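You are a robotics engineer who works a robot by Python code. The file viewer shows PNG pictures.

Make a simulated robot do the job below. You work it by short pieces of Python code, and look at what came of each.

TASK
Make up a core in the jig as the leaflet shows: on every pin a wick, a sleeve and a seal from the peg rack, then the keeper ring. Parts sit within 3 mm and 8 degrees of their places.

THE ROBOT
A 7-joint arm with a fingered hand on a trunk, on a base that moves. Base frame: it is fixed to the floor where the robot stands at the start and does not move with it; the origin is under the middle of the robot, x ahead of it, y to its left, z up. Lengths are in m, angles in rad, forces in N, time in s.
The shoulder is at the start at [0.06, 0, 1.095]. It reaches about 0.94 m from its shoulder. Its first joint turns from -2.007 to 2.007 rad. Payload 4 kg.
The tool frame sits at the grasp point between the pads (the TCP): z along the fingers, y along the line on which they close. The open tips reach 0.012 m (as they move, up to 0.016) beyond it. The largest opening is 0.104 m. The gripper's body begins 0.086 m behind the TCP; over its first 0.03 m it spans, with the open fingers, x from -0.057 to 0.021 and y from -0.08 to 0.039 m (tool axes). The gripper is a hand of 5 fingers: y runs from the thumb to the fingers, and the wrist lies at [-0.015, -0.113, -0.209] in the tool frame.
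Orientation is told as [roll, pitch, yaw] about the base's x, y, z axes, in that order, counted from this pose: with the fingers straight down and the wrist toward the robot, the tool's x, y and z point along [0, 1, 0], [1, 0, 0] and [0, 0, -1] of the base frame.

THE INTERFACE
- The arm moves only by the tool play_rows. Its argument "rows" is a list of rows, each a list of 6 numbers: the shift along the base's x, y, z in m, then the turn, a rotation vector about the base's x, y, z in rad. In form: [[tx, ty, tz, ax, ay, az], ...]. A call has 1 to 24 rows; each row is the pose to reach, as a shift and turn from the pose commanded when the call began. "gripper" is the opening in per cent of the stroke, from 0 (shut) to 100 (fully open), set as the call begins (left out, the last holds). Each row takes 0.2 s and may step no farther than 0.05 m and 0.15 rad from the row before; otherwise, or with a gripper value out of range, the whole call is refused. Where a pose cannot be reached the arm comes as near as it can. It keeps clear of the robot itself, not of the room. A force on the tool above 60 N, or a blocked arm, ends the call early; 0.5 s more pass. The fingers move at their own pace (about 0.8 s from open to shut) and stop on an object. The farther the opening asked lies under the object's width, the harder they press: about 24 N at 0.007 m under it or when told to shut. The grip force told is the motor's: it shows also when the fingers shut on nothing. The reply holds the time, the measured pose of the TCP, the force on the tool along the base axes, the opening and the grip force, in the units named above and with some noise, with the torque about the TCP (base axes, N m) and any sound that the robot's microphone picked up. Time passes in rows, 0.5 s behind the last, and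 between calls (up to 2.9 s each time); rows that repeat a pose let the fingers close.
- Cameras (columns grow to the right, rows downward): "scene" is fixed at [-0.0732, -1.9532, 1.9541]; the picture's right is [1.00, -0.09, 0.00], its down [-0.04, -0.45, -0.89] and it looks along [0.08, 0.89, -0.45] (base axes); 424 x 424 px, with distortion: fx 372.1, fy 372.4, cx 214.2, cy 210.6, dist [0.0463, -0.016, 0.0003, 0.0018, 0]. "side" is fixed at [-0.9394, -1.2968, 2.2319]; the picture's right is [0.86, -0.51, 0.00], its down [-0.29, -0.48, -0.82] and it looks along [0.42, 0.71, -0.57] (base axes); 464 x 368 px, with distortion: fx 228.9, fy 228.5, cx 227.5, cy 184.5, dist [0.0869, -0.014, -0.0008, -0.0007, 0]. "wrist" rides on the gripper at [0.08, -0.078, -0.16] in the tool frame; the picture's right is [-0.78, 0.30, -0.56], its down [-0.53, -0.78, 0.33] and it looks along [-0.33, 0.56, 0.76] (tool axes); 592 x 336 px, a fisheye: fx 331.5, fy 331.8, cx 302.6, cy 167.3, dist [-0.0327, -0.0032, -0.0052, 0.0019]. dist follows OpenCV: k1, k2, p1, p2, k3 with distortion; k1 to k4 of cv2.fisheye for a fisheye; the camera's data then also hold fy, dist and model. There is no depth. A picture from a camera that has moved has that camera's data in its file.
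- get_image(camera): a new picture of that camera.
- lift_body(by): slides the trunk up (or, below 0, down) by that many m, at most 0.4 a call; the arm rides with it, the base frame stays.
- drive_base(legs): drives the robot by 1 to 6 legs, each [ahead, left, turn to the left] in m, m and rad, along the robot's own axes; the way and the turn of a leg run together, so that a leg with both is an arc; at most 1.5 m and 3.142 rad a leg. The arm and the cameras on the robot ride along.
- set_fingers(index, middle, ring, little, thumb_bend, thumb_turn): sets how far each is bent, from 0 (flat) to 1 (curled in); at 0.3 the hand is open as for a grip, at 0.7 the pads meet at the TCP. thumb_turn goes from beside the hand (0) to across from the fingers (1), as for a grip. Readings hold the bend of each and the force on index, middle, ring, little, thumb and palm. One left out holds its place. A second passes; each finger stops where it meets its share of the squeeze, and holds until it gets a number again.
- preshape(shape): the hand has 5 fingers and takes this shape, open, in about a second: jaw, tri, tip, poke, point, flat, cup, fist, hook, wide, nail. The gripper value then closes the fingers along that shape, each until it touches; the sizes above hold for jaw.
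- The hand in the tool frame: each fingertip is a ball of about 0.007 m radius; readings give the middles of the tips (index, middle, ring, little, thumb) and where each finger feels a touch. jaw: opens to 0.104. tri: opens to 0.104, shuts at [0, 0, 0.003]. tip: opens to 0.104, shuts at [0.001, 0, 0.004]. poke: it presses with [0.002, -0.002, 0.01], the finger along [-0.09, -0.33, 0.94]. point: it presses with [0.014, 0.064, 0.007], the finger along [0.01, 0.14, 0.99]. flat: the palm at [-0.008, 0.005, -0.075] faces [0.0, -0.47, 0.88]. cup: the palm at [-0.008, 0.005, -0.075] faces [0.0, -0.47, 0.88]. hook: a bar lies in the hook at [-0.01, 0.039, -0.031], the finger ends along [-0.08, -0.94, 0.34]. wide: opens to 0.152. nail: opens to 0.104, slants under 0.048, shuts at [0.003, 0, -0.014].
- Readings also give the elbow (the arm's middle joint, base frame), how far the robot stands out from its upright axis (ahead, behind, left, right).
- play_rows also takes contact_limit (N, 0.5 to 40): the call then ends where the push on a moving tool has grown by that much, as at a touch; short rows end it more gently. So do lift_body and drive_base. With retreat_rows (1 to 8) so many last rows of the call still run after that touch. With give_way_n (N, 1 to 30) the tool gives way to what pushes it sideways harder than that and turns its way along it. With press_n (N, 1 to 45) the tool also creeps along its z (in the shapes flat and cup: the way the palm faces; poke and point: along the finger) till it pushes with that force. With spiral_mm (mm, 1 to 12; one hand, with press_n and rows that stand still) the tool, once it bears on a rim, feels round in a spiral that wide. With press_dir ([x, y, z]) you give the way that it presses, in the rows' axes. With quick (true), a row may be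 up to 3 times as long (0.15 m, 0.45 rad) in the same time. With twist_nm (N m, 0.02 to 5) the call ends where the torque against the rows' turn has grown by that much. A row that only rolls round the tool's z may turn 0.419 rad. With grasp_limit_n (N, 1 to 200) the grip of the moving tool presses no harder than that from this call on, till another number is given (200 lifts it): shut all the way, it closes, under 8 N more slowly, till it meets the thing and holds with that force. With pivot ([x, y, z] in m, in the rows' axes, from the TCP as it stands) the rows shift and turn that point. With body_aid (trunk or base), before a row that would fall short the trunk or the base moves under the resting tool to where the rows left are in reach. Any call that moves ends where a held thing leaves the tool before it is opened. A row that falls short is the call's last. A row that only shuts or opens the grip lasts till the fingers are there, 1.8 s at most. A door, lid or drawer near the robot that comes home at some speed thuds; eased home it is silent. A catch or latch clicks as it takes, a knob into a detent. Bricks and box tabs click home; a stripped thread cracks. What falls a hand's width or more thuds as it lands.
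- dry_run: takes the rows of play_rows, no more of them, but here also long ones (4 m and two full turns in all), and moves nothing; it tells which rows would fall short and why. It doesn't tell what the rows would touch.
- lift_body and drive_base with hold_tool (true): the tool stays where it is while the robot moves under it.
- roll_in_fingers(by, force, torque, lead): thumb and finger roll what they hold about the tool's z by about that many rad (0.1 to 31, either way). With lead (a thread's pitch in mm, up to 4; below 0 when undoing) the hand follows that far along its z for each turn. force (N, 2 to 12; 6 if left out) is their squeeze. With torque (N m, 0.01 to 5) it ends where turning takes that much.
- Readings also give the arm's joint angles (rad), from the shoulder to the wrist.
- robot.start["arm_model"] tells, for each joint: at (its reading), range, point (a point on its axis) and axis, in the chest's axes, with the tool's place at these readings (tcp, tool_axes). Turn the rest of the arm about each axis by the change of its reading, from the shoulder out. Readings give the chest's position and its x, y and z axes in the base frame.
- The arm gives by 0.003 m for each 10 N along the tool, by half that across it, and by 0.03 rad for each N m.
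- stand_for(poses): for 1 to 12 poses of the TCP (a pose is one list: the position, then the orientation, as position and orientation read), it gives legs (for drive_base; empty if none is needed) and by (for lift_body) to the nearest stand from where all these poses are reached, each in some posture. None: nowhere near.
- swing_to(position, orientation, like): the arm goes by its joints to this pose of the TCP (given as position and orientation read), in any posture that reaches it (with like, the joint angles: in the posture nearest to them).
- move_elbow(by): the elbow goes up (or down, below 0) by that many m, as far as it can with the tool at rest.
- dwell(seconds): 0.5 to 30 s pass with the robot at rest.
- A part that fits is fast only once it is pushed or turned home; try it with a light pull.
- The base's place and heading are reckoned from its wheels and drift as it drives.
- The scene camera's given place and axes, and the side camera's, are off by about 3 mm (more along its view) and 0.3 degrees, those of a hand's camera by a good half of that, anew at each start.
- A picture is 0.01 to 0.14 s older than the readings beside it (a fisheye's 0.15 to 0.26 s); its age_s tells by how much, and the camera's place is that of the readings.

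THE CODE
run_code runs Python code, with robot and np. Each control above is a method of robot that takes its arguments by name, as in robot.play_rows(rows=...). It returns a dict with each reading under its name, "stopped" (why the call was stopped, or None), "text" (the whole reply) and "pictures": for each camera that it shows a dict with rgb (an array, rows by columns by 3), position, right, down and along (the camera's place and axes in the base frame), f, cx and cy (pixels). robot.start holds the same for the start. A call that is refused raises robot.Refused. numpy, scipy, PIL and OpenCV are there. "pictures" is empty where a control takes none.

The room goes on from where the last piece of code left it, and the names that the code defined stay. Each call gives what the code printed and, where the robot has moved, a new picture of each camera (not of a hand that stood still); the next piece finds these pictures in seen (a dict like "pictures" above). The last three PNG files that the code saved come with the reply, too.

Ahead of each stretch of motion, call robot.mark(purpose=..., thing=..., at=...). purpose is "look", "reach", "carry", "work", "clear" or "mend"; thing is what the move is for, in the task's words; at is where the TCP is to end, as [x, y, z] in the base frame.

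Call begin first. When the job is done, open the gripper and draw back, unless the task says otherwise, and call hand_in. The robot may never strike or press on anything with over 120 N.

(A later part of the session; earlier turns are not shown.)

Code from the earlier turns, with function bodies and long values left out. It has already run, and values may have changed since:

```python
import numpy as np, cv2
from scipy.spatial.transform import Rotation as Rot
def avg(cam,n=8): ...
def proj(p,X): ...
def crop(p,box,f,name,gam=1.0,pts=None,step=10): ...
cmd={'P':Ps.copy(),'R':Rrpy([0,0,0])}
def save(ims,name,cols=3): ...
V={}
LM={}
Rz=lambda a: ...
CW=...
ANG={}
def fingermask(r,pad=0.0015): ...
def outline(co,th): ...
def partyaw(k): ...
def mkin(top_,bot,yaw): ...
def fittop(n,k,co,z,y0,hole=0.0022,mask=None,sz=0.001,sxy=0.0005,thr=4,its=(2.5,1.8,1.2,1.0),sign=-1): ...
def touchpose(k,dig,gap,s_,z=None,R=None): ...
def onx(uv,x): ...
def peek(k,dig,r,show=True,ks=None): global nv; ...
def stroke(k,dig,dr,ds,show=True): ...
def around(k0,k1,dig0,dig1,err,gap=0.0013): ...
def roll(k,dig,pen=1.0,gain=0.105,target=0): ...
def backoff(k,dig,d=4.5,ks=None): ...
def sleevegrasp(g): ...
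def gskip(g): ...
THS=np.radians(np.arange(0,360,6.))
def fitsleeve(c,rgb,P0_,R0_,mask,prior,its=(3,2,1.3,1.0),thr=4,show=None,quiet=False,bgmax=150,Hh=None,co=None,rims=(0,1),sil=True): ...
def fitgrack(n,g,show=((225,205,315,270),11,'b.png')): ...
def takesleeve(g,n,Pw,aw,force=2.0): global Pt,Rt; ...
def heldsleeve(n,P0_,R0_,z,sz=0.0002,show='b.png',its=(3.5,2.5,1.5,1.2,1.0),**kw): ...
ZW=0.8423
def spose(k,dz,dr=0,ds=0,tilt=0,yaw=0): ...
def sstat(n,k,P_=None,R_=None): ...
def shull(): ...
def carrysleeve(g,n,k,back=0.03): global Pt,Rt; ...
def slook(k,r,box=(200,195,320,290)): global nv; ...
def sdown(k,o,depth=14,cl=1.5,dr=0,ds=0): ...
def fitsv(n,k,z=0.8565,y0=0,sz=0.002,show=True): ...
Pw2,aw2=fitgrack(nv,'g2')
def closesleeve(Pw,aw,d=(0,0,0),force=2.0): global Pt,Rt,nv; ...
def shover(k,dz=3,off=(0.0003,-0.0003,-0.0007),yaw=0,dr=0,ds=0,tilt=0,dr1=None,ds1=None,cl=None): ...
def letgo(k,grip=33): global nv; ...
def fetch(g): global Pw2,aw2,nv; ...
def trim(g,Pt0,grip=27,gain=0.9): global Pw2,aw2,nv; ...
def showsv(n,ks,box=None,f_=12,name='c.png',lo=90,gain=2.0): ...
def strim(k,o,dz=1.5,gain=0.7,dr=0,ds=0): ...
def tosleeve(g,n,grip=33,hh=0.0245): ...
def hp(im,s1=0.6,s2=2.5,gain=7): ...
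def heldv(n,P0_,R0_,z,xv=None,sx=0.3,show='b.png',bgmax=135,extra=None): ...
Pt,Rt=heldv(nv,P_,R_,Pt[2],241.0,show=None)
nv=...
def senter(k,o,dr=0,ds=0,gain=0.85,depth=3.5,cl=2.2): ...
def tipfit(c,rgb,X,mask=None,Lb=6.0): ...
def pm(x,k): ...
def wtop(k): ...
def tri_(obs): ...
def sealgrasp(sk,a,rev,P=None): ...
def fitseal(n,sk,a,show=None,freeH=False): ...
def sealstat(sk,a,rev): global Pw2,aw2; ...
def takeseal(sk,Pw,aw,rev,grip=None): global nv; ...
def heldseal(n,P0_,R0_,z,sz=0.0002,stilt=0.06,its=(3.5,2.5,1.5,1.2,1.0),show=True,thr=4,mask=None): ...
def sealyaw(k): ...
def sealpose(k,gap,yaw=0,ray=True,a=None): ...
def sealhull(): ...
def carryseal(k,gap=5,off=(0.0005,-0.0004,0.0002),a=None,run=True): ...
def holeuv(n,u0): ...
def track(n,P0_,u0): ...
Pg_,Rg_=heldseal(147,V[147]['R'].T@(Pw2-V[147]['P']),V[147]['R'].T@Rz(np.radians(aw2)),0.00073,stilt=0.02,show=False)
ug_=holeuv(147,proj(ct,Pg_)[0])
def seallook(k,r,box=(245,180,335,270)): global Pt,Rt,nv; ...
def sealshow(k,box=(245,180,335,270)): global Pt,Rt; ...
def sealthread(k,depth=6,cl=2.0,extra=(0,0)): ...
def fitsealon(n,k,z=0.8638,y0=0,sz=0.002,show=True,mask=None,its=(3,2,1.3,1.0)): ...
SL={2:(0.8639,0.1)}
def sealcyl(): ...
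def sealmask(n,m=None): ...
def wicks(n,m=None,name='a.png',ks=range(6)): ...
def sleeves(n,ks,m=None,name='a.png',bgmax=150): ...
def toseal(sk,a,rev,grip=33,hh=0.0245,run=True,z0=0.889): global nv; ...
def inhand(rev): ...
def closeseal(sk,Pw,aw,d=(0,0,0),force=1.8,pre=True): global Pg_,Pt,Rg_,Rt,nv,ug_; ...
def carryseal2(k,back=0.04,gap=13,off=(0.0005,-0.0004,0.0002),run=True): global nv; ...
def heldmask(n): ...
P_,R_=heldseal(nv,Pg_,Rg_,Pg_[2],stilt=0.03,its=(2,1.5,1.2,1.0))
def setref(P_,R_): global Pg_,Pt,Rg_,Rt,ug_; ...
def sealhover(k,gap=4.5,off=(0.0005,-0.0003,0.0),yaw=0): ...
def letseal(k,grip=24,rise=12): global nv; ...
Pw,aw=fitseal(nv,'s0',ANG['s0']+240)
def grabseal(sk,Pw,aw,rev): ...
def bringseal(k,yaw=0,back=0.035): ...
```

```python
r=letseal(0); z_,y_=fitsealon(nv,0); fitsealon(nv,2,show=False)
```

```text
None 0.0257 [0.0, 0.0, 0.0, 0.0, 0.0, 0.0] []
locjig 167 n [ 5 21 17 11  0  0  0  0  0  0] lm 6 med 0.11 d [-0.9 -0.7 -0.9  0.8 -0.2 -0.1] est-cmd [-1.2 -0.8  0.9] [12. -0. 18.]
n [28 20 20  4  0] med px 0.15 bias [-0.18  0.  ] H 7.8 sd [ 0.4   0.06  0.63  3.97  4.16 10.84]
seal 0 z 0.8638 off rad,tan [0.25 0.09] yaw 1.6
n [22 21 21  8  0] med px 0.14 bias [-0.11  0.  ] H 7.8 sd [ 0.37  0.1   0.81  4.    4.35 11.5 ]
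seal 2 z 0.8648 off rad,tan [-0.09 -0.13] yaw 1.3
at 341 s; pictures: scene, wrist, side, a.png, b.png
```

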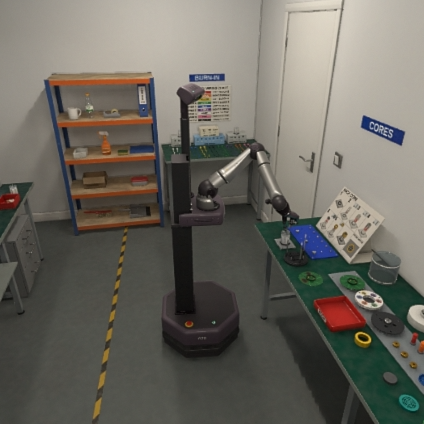

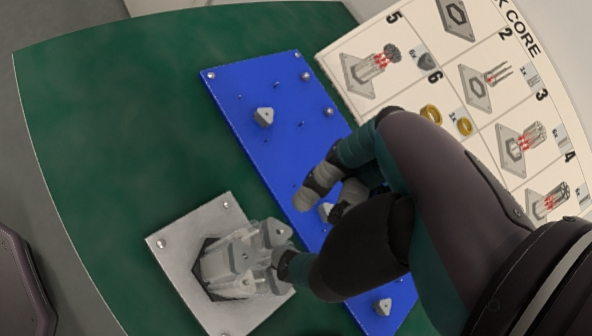

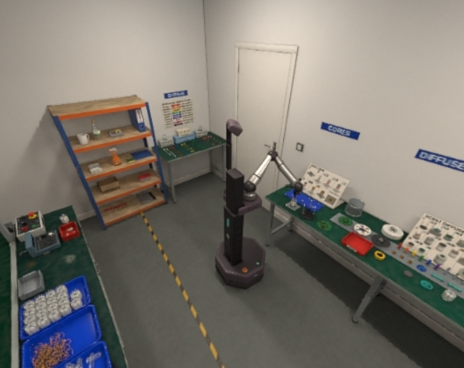

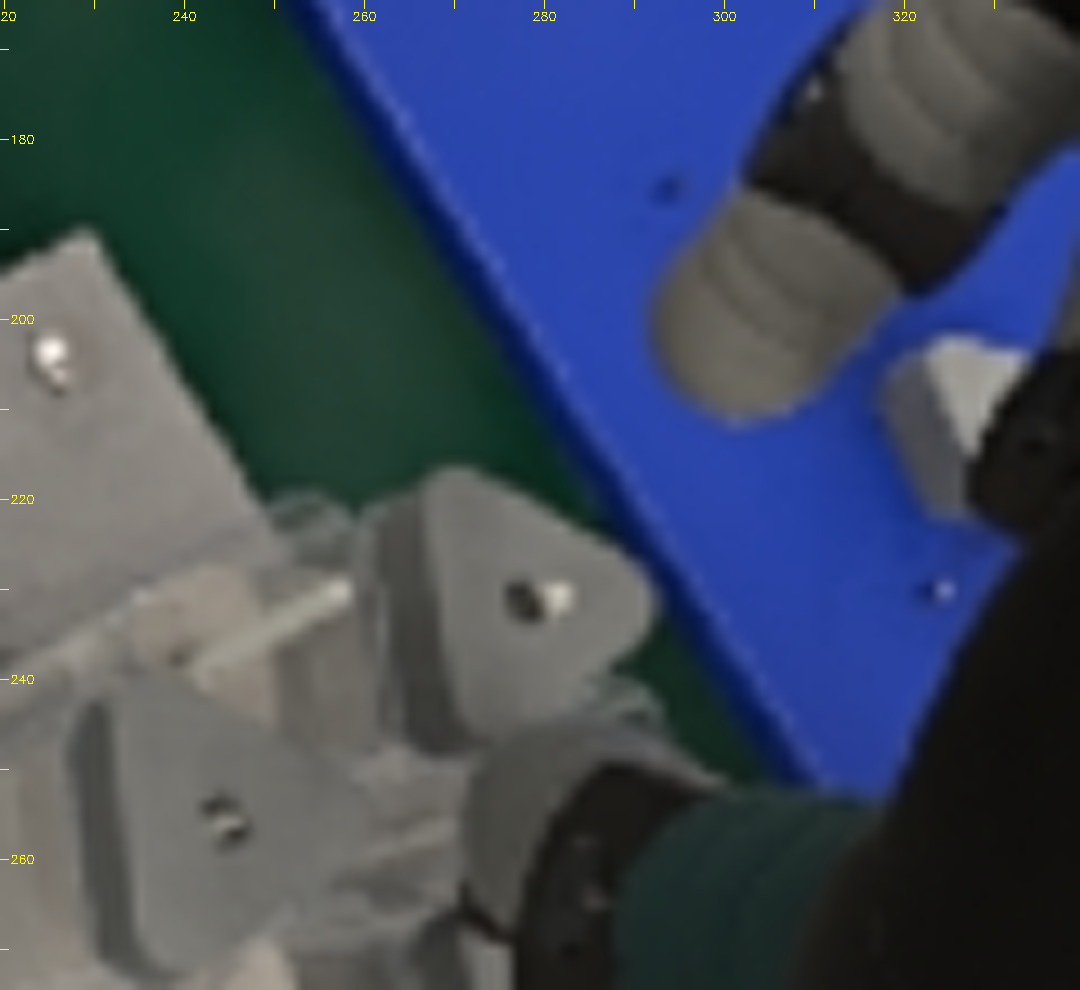

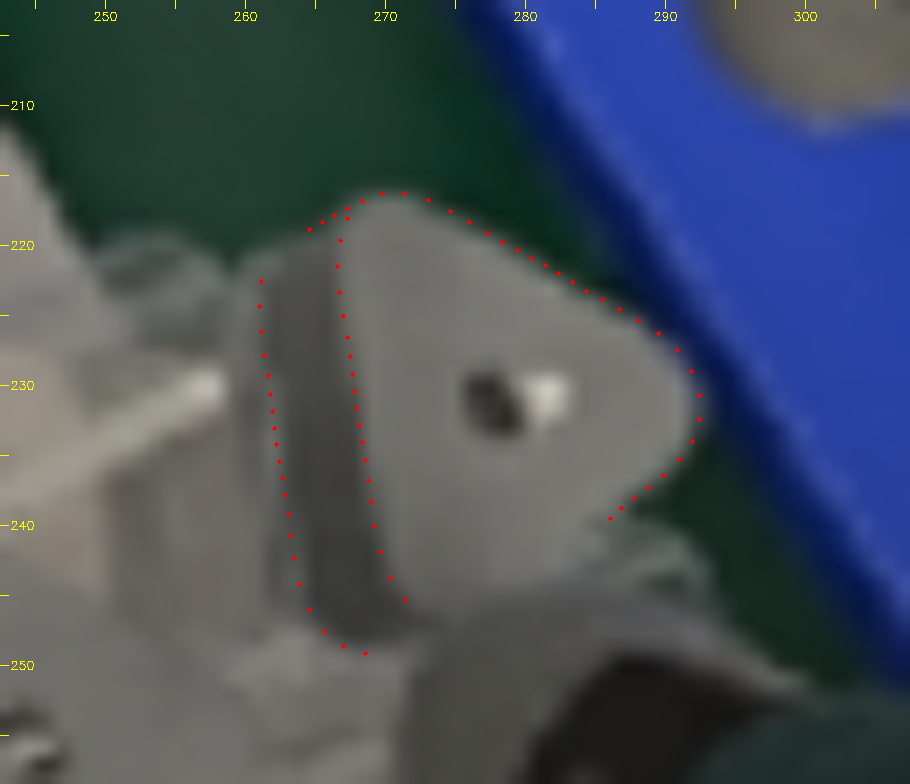

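```python
SL[0]=(0.8639,1.6); SL[2]=(0.8645,0.8); sealcyl(); cmd['P']=cmd['P']+np.array([-0.0004,-0.0005,0.0006])
def inhand(rev): return mkin([0.0001,0.0012 if rev else -0.0018,0.0014],[0.0001,0.0012 if rev else -0.0018,0.0114],180 if rev else 0)
r=toseal('s1',ANG['s1'],False,grip=30,hh=0.023)
Pw,aw=fitseal(nv,'s1',ANG['s1'])
if np.linalg.norm(Pw-LM['s1'])<0.002: r=grabseal('s1',Pw,aw,False)
```

```text
(10.7, 'pin0', 't1', 3, 35) (10.7, 'pin0', 't1', 3, 23) [(11.2, 'u1', 't1'), (12.4, 'table', 'f1'), (30.5, 'u0', 't1')]
every row is in reach
None tip 0.0317 [] [-0.468, 1.131, -0.899, 1.702, -1.19, -0.923, 1.295] [0.3431, 0.1439, 1.2371]
loc 168 [-0.2  1.3  0.7  0.2  1.3  0.5] {'s1': [0.3, -0.0], 's3': [-0.0, 0.1], 'rFL': [-0.1, -0.0], 'rBL': [0.2, 0.2], 'g0': [-0.4, -0.2]} sd [0.16 0.12 0.28 1.95 2.36 1.14]
bad [] est-cmd [0.2 0.5 0.3] [12. -1. 15.]
n [23 34 18  3 13] med px 0.12 bias [-0.17 -0.24] H 9.5 sd [0.07 0.05 0.1  2.   1.97 8.43]
s1 d [ 0.08  0.13 -0.02] ang 22.8 was 22.9
None
loc 169 [-0.5  1.3 -1.6 -0.1  1.1 -0.9] {'s1': [0.1, -0.0], 's3': [-0.0, 0.0], 'rFL': [-0.1, 0.0], 'rBL': [0.3, 0.3], 'g0': [-0.3, -0.2]} sd [0.16 0.1  0.25 1.84 2.23 1.1 ]
bad [] est-cmd [ 0.4  0.5 -0. ] [10. -4. 18.]
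n [23 37 22  5 15] med px 0.13 bias [-0.05 -0.27] H 9.5 sd [0.07 0.05 0.1  2.   1.95 7.51]
s1 d [-0.    0.13 -0.01] ang 22.7 was 22.8
in tool [ 0.28 -2.1   1.61] yaw -0.3 [0.0002, 0.0231, 0.0041] [-0.0002, -0.0233, 0.003] [0.1, 0.1, 0.0, 0.0, 0.1, 0.1]
trim [ 0. -0.  0.]
None 0.0174 [1.4, 0.1, 0.0, 0.0, 1.4, 0.1] [-0.0002, 0.0134, 0.0036] [0.0002, -0.0185, 0.0035] [0.18, 0.07, 0.15] []
loc 170 [-0.7  1.4 -1.7  1.   0.4 -1.2] {'s3': [-0.1, 0.1], 'rFL': [0.0, 0.0], 'rBL': [0.2, 0.2], 'g0': [-0.3, -0.4]} sd [0.18 0.12 0.3  2.1  2.45 1.2 ]
bad [] est-cmd [ 0.   0.6 -0.1] [11. -5. 18.]
before [ 0.03 -1.84  1.53] upright tilt [-0.2  0.2]
n [18 25  7  2 15] med px 0.13 bias [-0.06 -0.4 ] H 9.5 sd [ 0.1   0.11  0.2  15.64 12.72 10.63]
held top [-0.35 -2.56  1.55] bottom [-0.81 -3.1  13.83] tilt [2.2 2.5] yaw -1.7
hole-fit [-0.17  0.07]
at 346 s; pictures: scene, wrist, side, a.png, b.png
```

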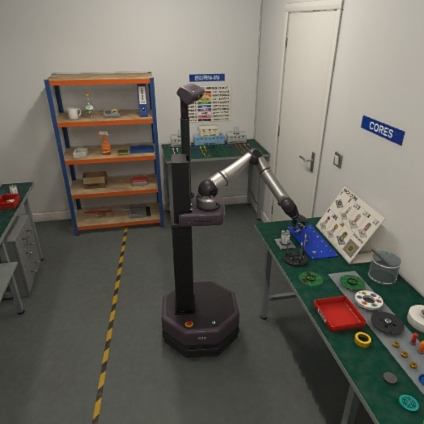

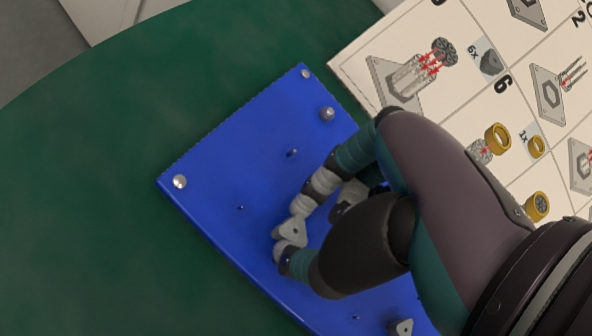

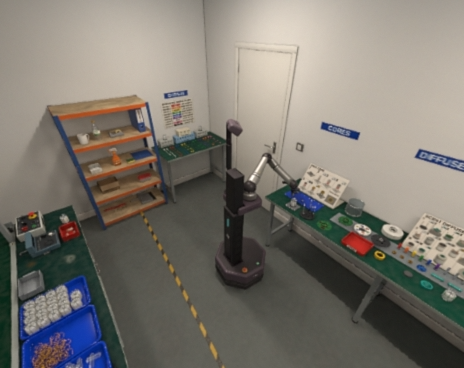

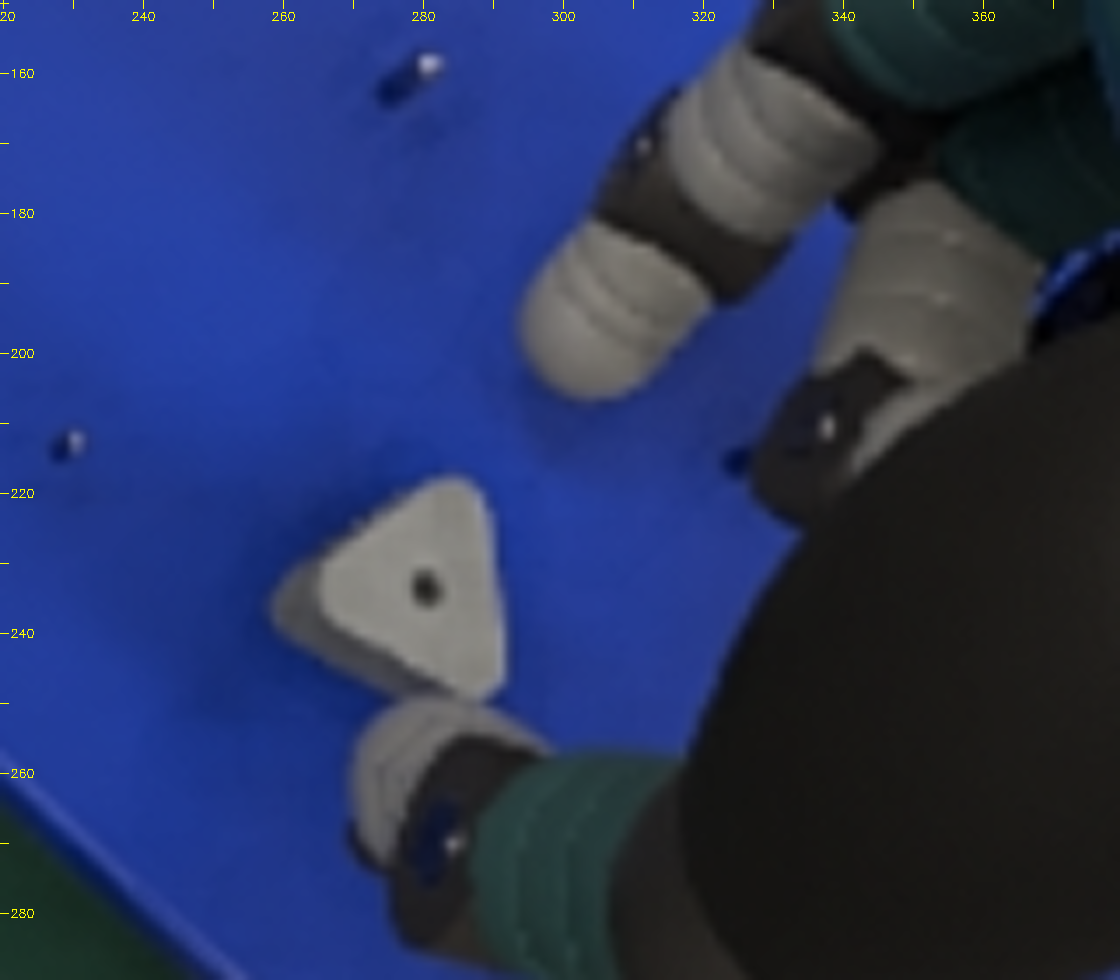

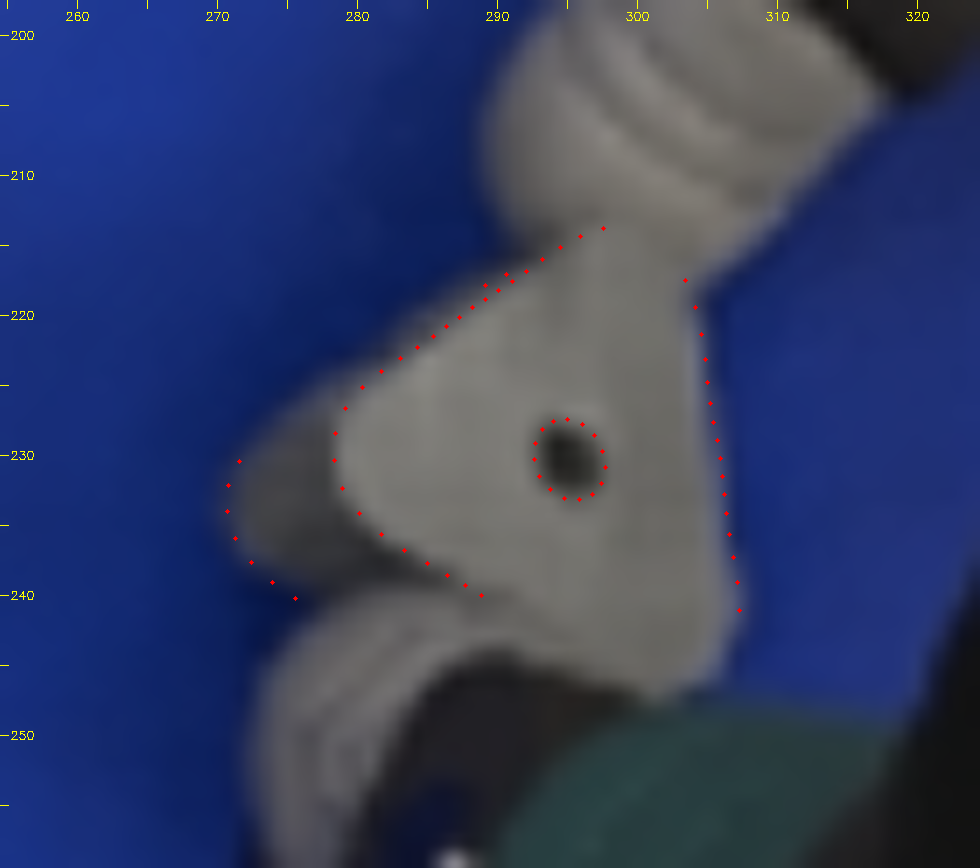

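```python
P_,R_=heldseal(nv,Pt,mkin([0,0,0],[0,0,1],-1.5)[1],Pt[2],stilt=0.02,its=(2,1.5,1.2,1.0),thr=2.2,show=False); setref(P_,R_)
r=carryseal2(3,back=0.05)
P_,R_=heldseal(nv,Pg_,Rg_,Pg_[2],stilt=0.025,its=(2,1.5,1.2,1.0),thr=2.5); print(holeuv(nv,ug_)-ug_)
wicks(nv,heldmask(nv))
```

```text
Traceback (most recent call last):
  File "code231", line 1, in <module>
    P_,R_=heldseal(nv,Pt,mkin([0,0,0],[0,0,1],-1.5)[1],Pt[2],stilt=0.02,its=(2,1.5,1.2,1.0),thr=2.2,show=False); setref(P_,R_)
                         ~~~~^^^^^^^^^^^^^^^^^^^^^^
  File "code64", line 3, in mkin
    z=np.array(top_)-np.array(bot); z/=np.linalg.norm(z); x=np.array([np.sin(np.radians(yaw)),np.cos(np.radians(yaw)),0]); x-=z*(x@z); x/=np.linalg.norm(x); return np.array(top_,float),np.c_[x,np.cross(z,x),z]
                                    ^^^^^^^^^^^^^^^^^^^^
numpy._core._exceptions._UFuncOutputCastingError: Cannot cast ufunc 'divide' output from dtype('float64') to dtype('int64') with casting rule 'same_kind'
at 346 s; pictures: none, as the robot has not moved
```

```python
P_,R_=heldseal(nv,Pt,mkin([0.,0,0],[0.,0,1],-1.5)[1],Pt[2],stilt=0.02,its=(2,1.5,1.2,1.0),thr=2.2,show=False); setref(P_,R_)
r=carryseal2(3,back=0.05)
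P_,R_=heldseal(nv,Pg_,Rg_,Pg_[2],stilt=0.025,its=(2,1.5,1.2,1.0),thr=2.5); print(holeuv(nv,ug_)-ug_)
wicks(nv,heldmask(nv))
```

```text
n [21 25  8  2 15] med px 0.13 bias [-0.07 -0.4 ] H 9.5 sd [ 0.1   0.11  0.2  15.49 12.23 10.71]
held top [-0.35 -2.56  1.57] bottom [-0.85 -3.13 13.84] tilt [2.3 2.7] yaw -1.7
(12.1, 'u1', 't1', 0, 31) (14.8, 'pin0', 'seal')
every row is in reach
None 0.0163 [1.4, 0.1, 0.0, 0.1, 1.4, 0.0] []
locjig 171 n [ 6 21 12  0  0  0  0  0  0  0] lm 5 med 0.11 d [ 2.   0.1  0.3  3.4 -2.1 -2.3] est-cmd [ 1.3 -0.1  0.1] [12. -1. 14.]
n [20 19  6  2 11] med px 0.18 bias [ 0.08 -0.39] H 9.5 sd [ 0.15  0.13  0.21 17.78 28.11 18.1 ]
held top [ 0.29 -2.78  1.5 ] bottom [-0.41 -2.78 13.78] tilt [3.2 0. ] yaw -3.6
[-0.4359  0.1816]
wick 1 2.1 +- 1.2 n 24 rad,tan [-1.19  0.08]
wick 3 6.8 +- 1.4 n 34 rad,tan [-0.42 -0.16]
wick 5 7.5 +- 1.6 n 17 rad,tan [-0.49 -0.62]
at 349 s; pictures: scene, wrist, side, b.png, a.png
```

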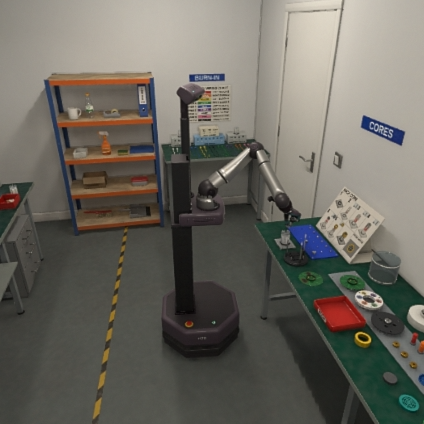

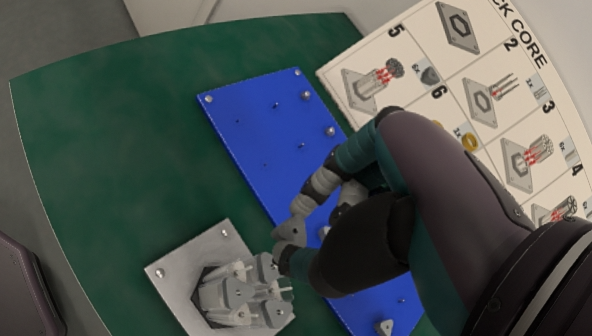

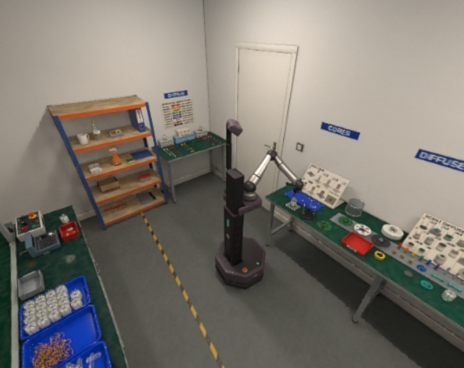

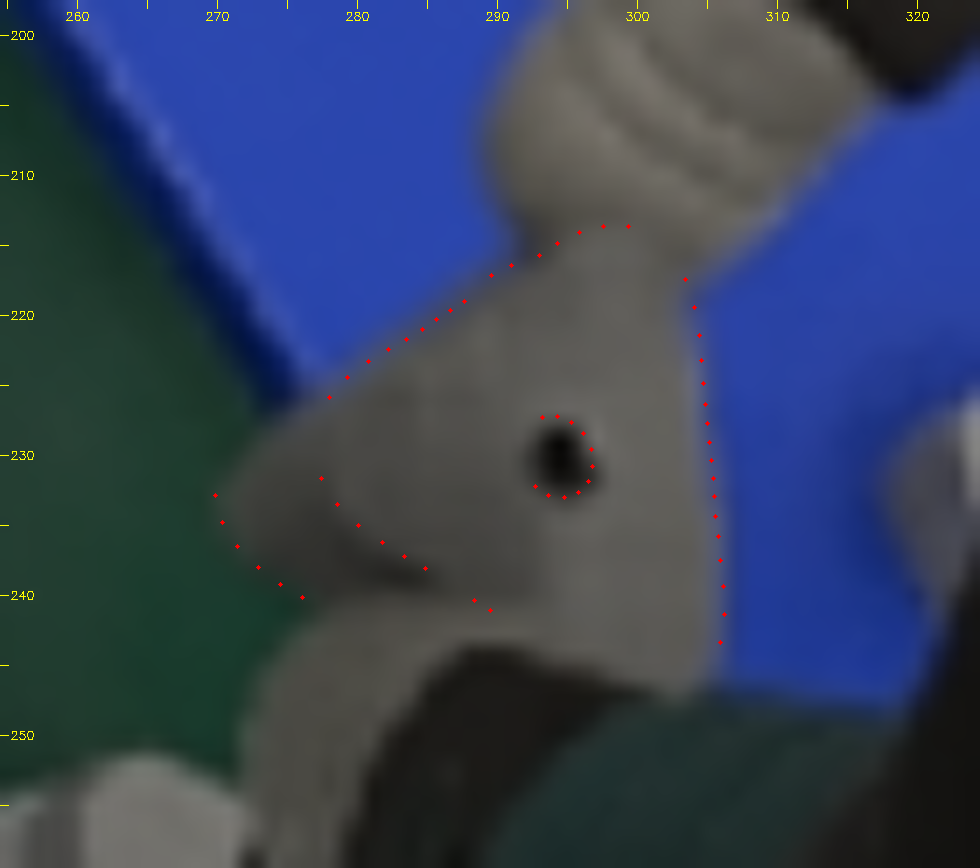

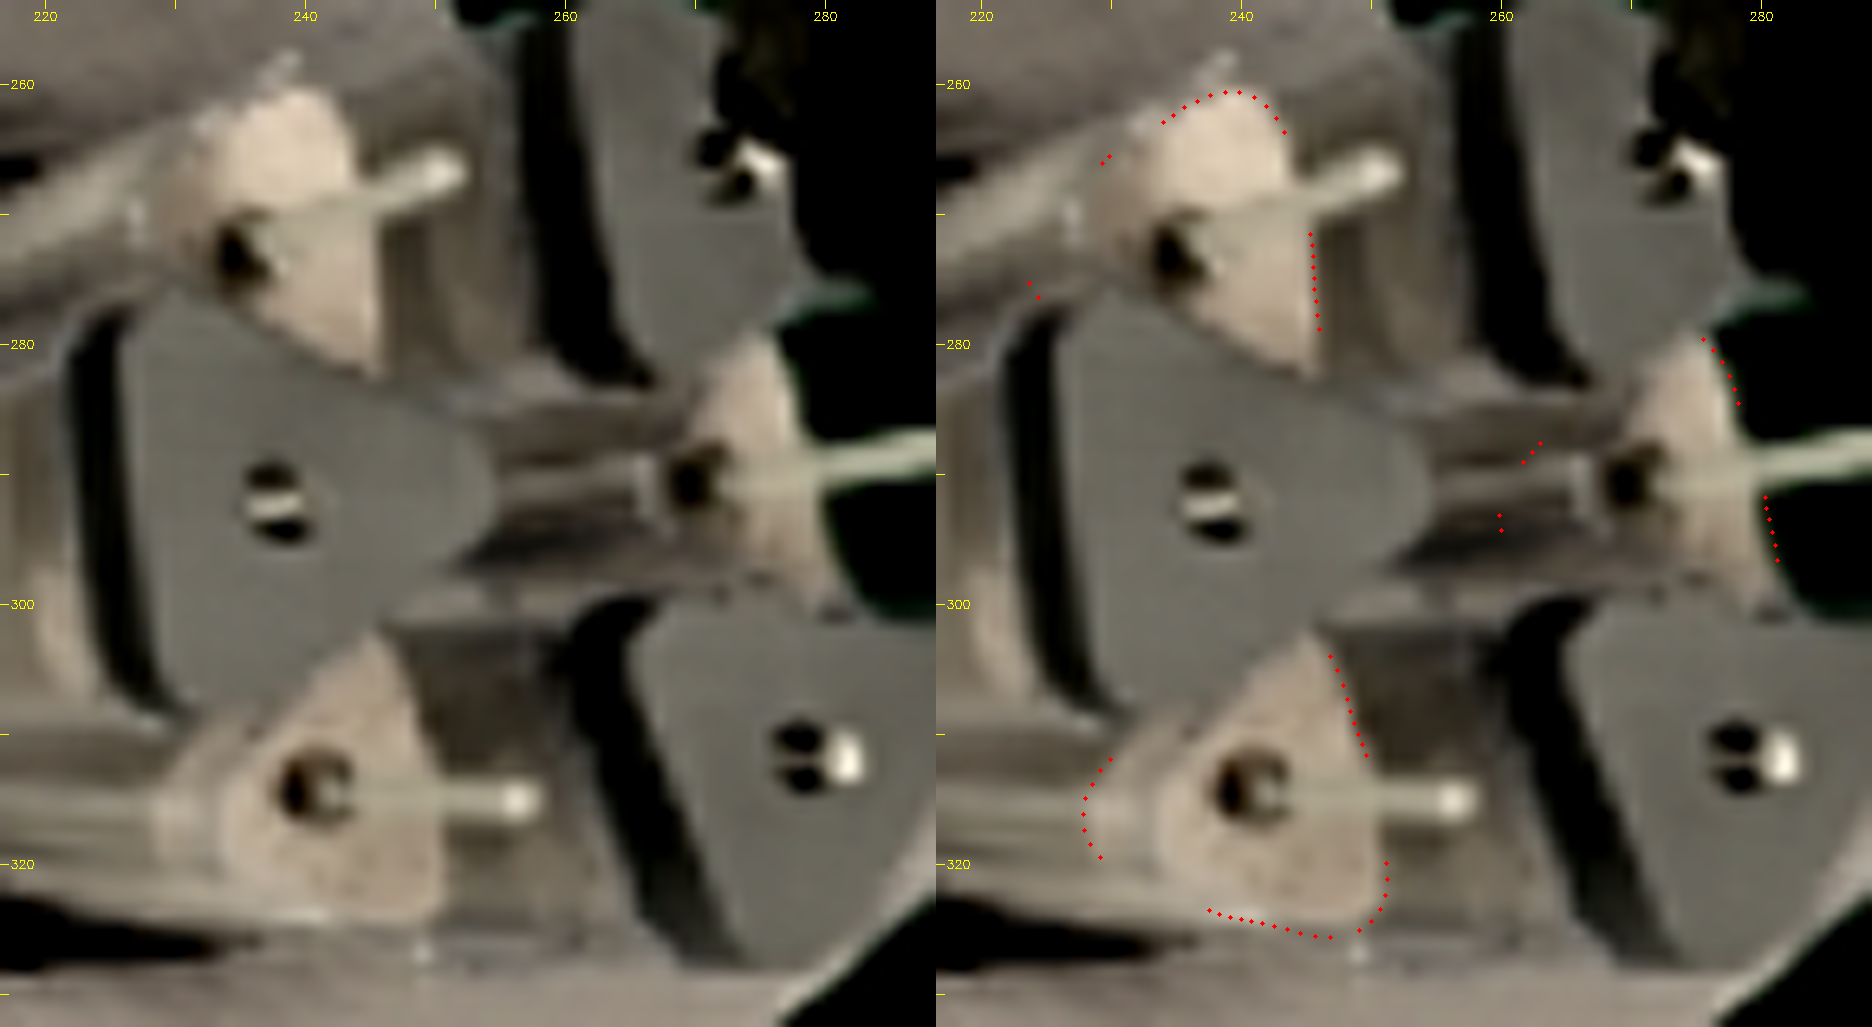

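```python
W=avg('wrist',20); V[nv]['W']=W; V[nv]['c']['rgb']=W['rgb']; c=V[nv]['c']
ims=[]
for k in (3,5):
    u=proj(c,wtop(k))[0].astype(int); box=(u[0]-17,u[1]-17,u[0]+17,u[1]+17); im=np.clip((W['rgb'].astype(float)-50)*1.7,0,255).astype(np.uint8)
    f=fittop(nv,k,CW,ZW,5,sz=0.0003,mask=sealmask(nv,heldmask(nv)),sxy=0.0007); print(k,f['yaw'],f['sd'],f['d'])
    for y in (1,5,9):
        ims.append(crop(im,box,18,None,pts=proj(c,outline(CW,THS[::2])[0]@Rz(np.radians(partyaw(k)+y)).T+f['X'])))
save(ims,'a.png',cols=3)
for n_ in (157,158,159,160,164,165,166,167):
    print(n_); SLs=SL.copy()
    if n_<=159: SL={2:SLs[2]}
    elif n_<=166: SL={2:SLs[2],4:SLs[4]}
    m=fingermask(V[n_]['r'],0.0008)
    if n_ not in(160,167): m[203:248,268:317]=1
    wicks(n_,m,name=None,ks=(1,3,5)); SL=SLs
```

```text
3 7.577616996187281 1.4433838128496168 [ 0.2674  0.4816 -0.0388]
5 5.919060680481106 1.6180762911344895 [-0.8664 -0.5694 -0.052 ]
157
wick 1 2.1 +- 0.8 n 34 rad,tan [-0.6  -0.08]
wick 3 3.8 +- 0.7 n 65 rad,tan [-0.62 -0.47]
wick 5 4.3 +- 0.6 n 58 rad,tan [-0.98 -0.03]
158
wick 3 2.7 +- 0.7 n 65 rad,tan [-0.8  -0.43]
159
wick 1 1.9 +- 1.9 n 15 rad,tan [-0.68 -0.02]
wick 3 3.6 +- 0.8 n 63 rad,tan [-0.72 -0.36]
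160
wick 1 1.6 +- 1.4 n 22 rad,tan [-0.41  0.04]
wick 3 4.5 +- 0.7 n 65 rad,tan [-0.71 -0.52]
164
wick 1 4.1 +- 0.9 n 29 rad,tan [-0.4 -0.2]
wick 5 10.7 +- 1.2 n 33 rad,tan [-0.3  -0.23]
165
wick 1 3.8 +- 1.2 n 33 rad,tan [-0.5  -0.12]
wick 3 2.3 +- 0.8 n 39 rad,tan [-0.44 -0.04]
166
wick 1 -4.7 +- 1.4 n 23 rad,tan [-0.39 -0.18]
wick 3 -0.6 +- 0.9 n 41 rad,tan [0.04 0.06]
167
wick 1 -6.0 +- 1.0 n 35 rad,tan [-0.61  0.1 ]
wick 3 5.6 +- 1.1 n 35 rad,tan [0.12 0.2 ]
at 349 s; pictures: a.png
```

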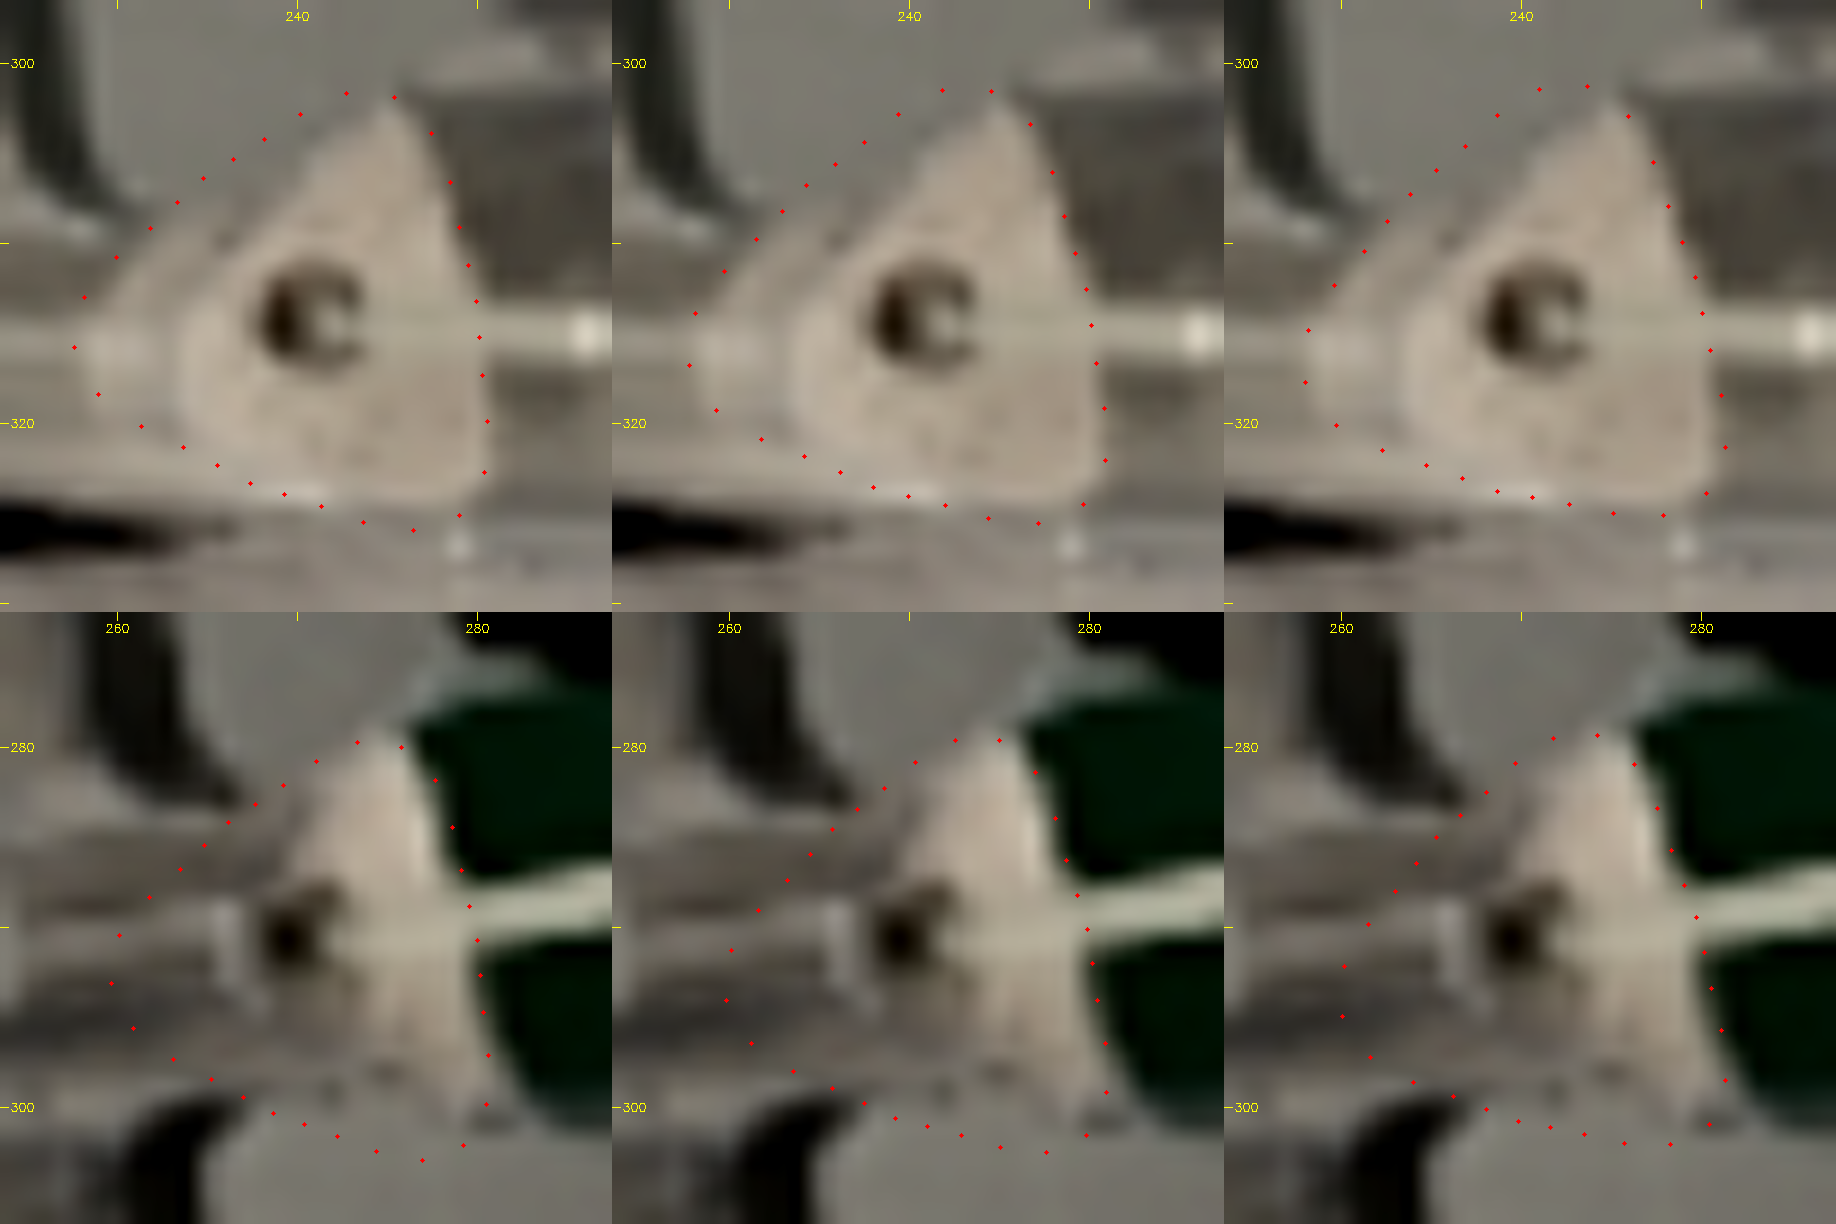

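```python
setref(*mkin([0.00005,-0.00278,0.00153],[-0.00042,-0.00303,0.01382],-2.8))
r,e=sealhover(3,yaw=1.0)
```

```text
(11.9, 'pin2', 'f1', 11, 12)
None [1.5, 0.1, 0.0, 0.0, 1.3, 0.0] []
locjig 172 n [ 3 21 21 11  0  0  0  0  0  0] lm 5 med 0.1 d [-0.6 -0.  -0.6  2.3  0.   0.4] est-cmd [ 0.1 -0.3 -0.4] [17.  2. 15.]
hole moved px [-0.04  0.05]
bottom-tip [-2.29 -0.37  4.09] tilt [ 0.003 -0.006] yaw err 1.0
gap 4.09 miss along the ray [ 0.21 -0.46]
at 351 s; pictures: scene, wrist, side, a.png
```

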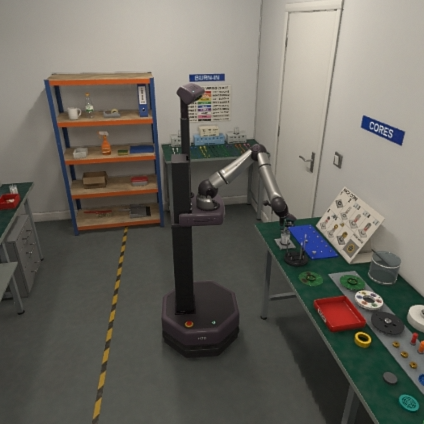

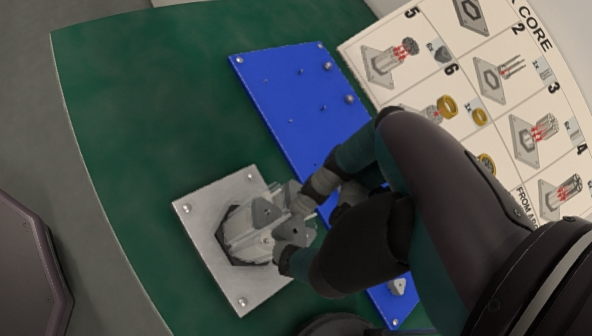

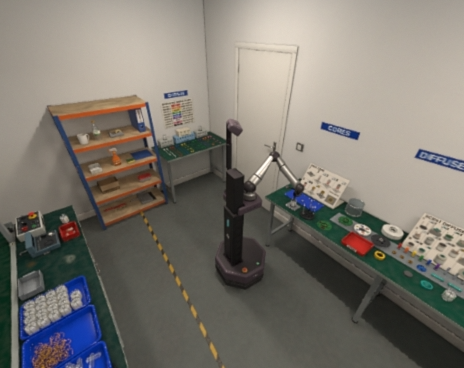

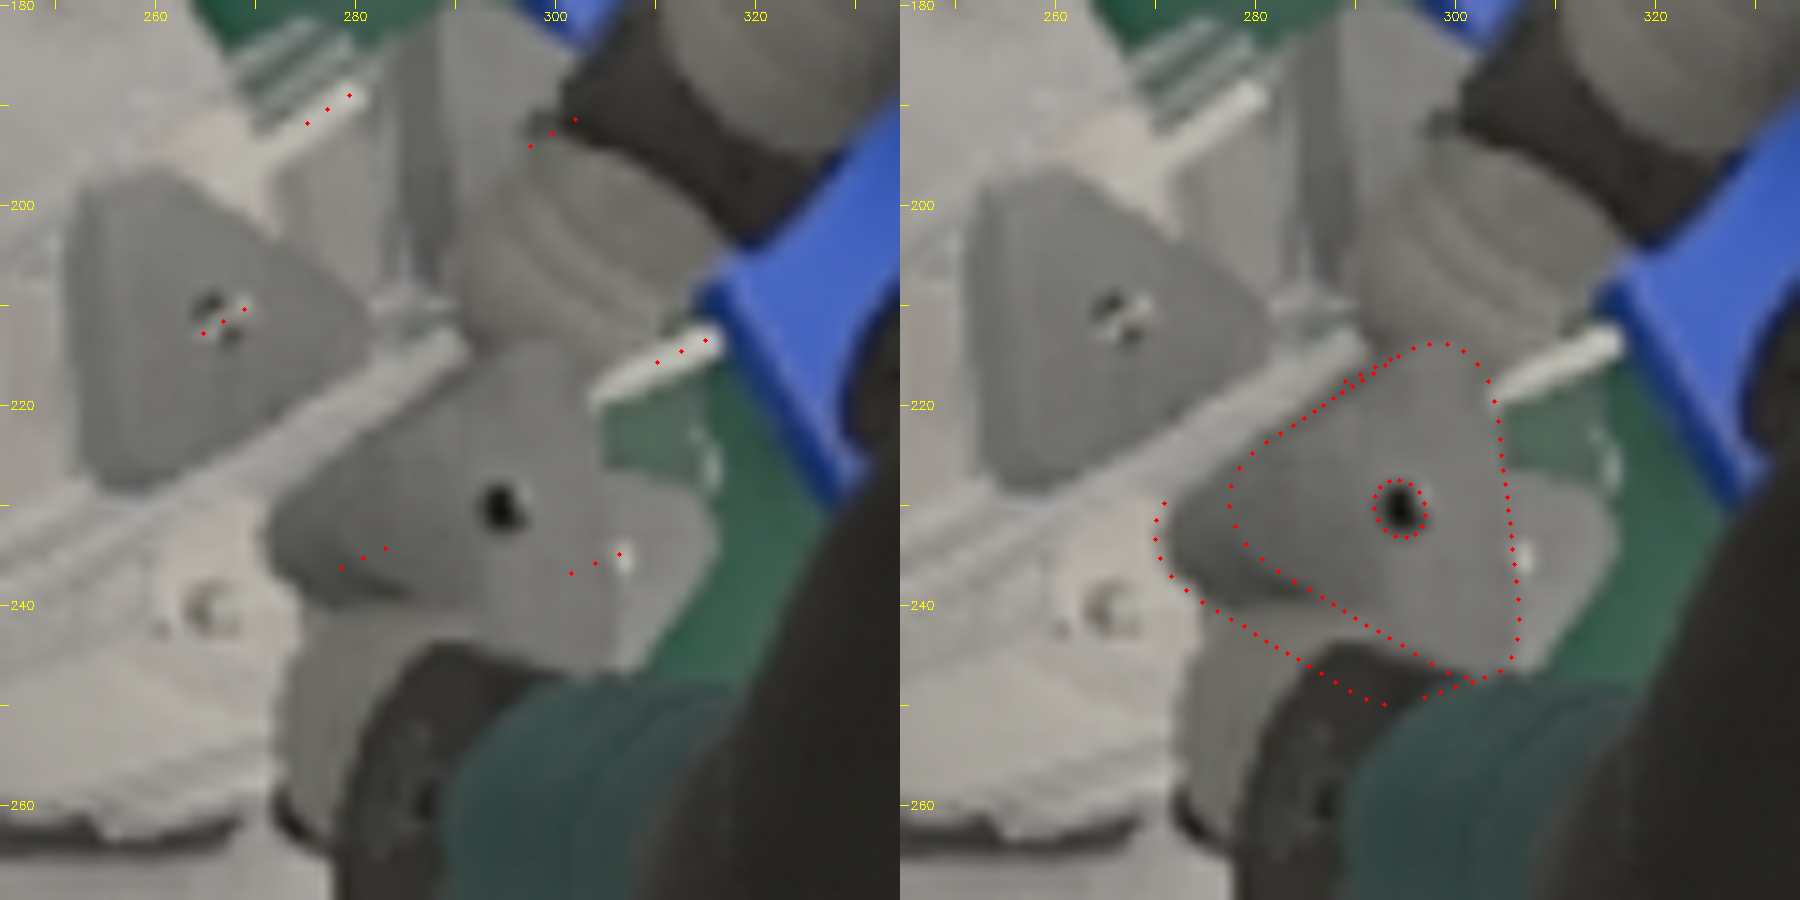

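```python
def finishseal(k,depth,extra=(0,0)):
    r,e=sealthread(k,depth=depth,extra=extra); mv=np.linalg.norm(Pt-Pg_)*1e3
    if r['stopped'] or mv>1.0 or abs(e[0][2]+depth)>1.5 or np.hypot(*e[0][:2])>1.4 or r['mean force'][2]>1.2: print('CHECK',mv); return None
    r=letseal(k); return fitsealon(nv,k)
out=finishseal(3,6.0)
```

```text
gap 4.09 miss along the ray [ 0.21 -0.46]
None [-0.4, 0.2, -0.5] [0.26, -0.3, 0.62] [1.6, 0.1, 0.1, 0.1, 1.3, 0.0] []
locjig 173 n [ 3 21 21 10  0  0  0  0  0  0] lm 5 med 0.12 d [-0.1 -1.6 -0.2  1.1 -0.5 -0.1] est-cmd [-0.2 -0.9 -0.7] [17.  2. 16.]
hole moved px [0.08 0.03]
bottom-tip [-0.16 -0.71 -6.25] tilt [ 0.003 -0.005] yaw err 1.1
gap -6.25 miss along the ray [-3.99 -0.57]
None 0.0241 [0.0, 0.0, 0.0, 0.1, 0.1, 0.1] []
locjig 174 n [ 3 21 21 10  0  0  0  0  0  0] lm 5 med 0.1 d [-0.9 -0.8 -1.   2.1 -0.7  0.1] est-cmd [-0.7 -1.4 -0.4] [17.  2. 16.]
n [21 20 16  4  0] med px 0.24 bias [-0.  0.] H 7.8 sd [ 0.7   0.09  1.22 24.57  4.54 15.5 ]
seal 3 z 0.8658 off rad,tan [-0.01 -1.36] yaw 9.0
at 355 s; pictures: scene, wrist, side, a.png, b.png
```

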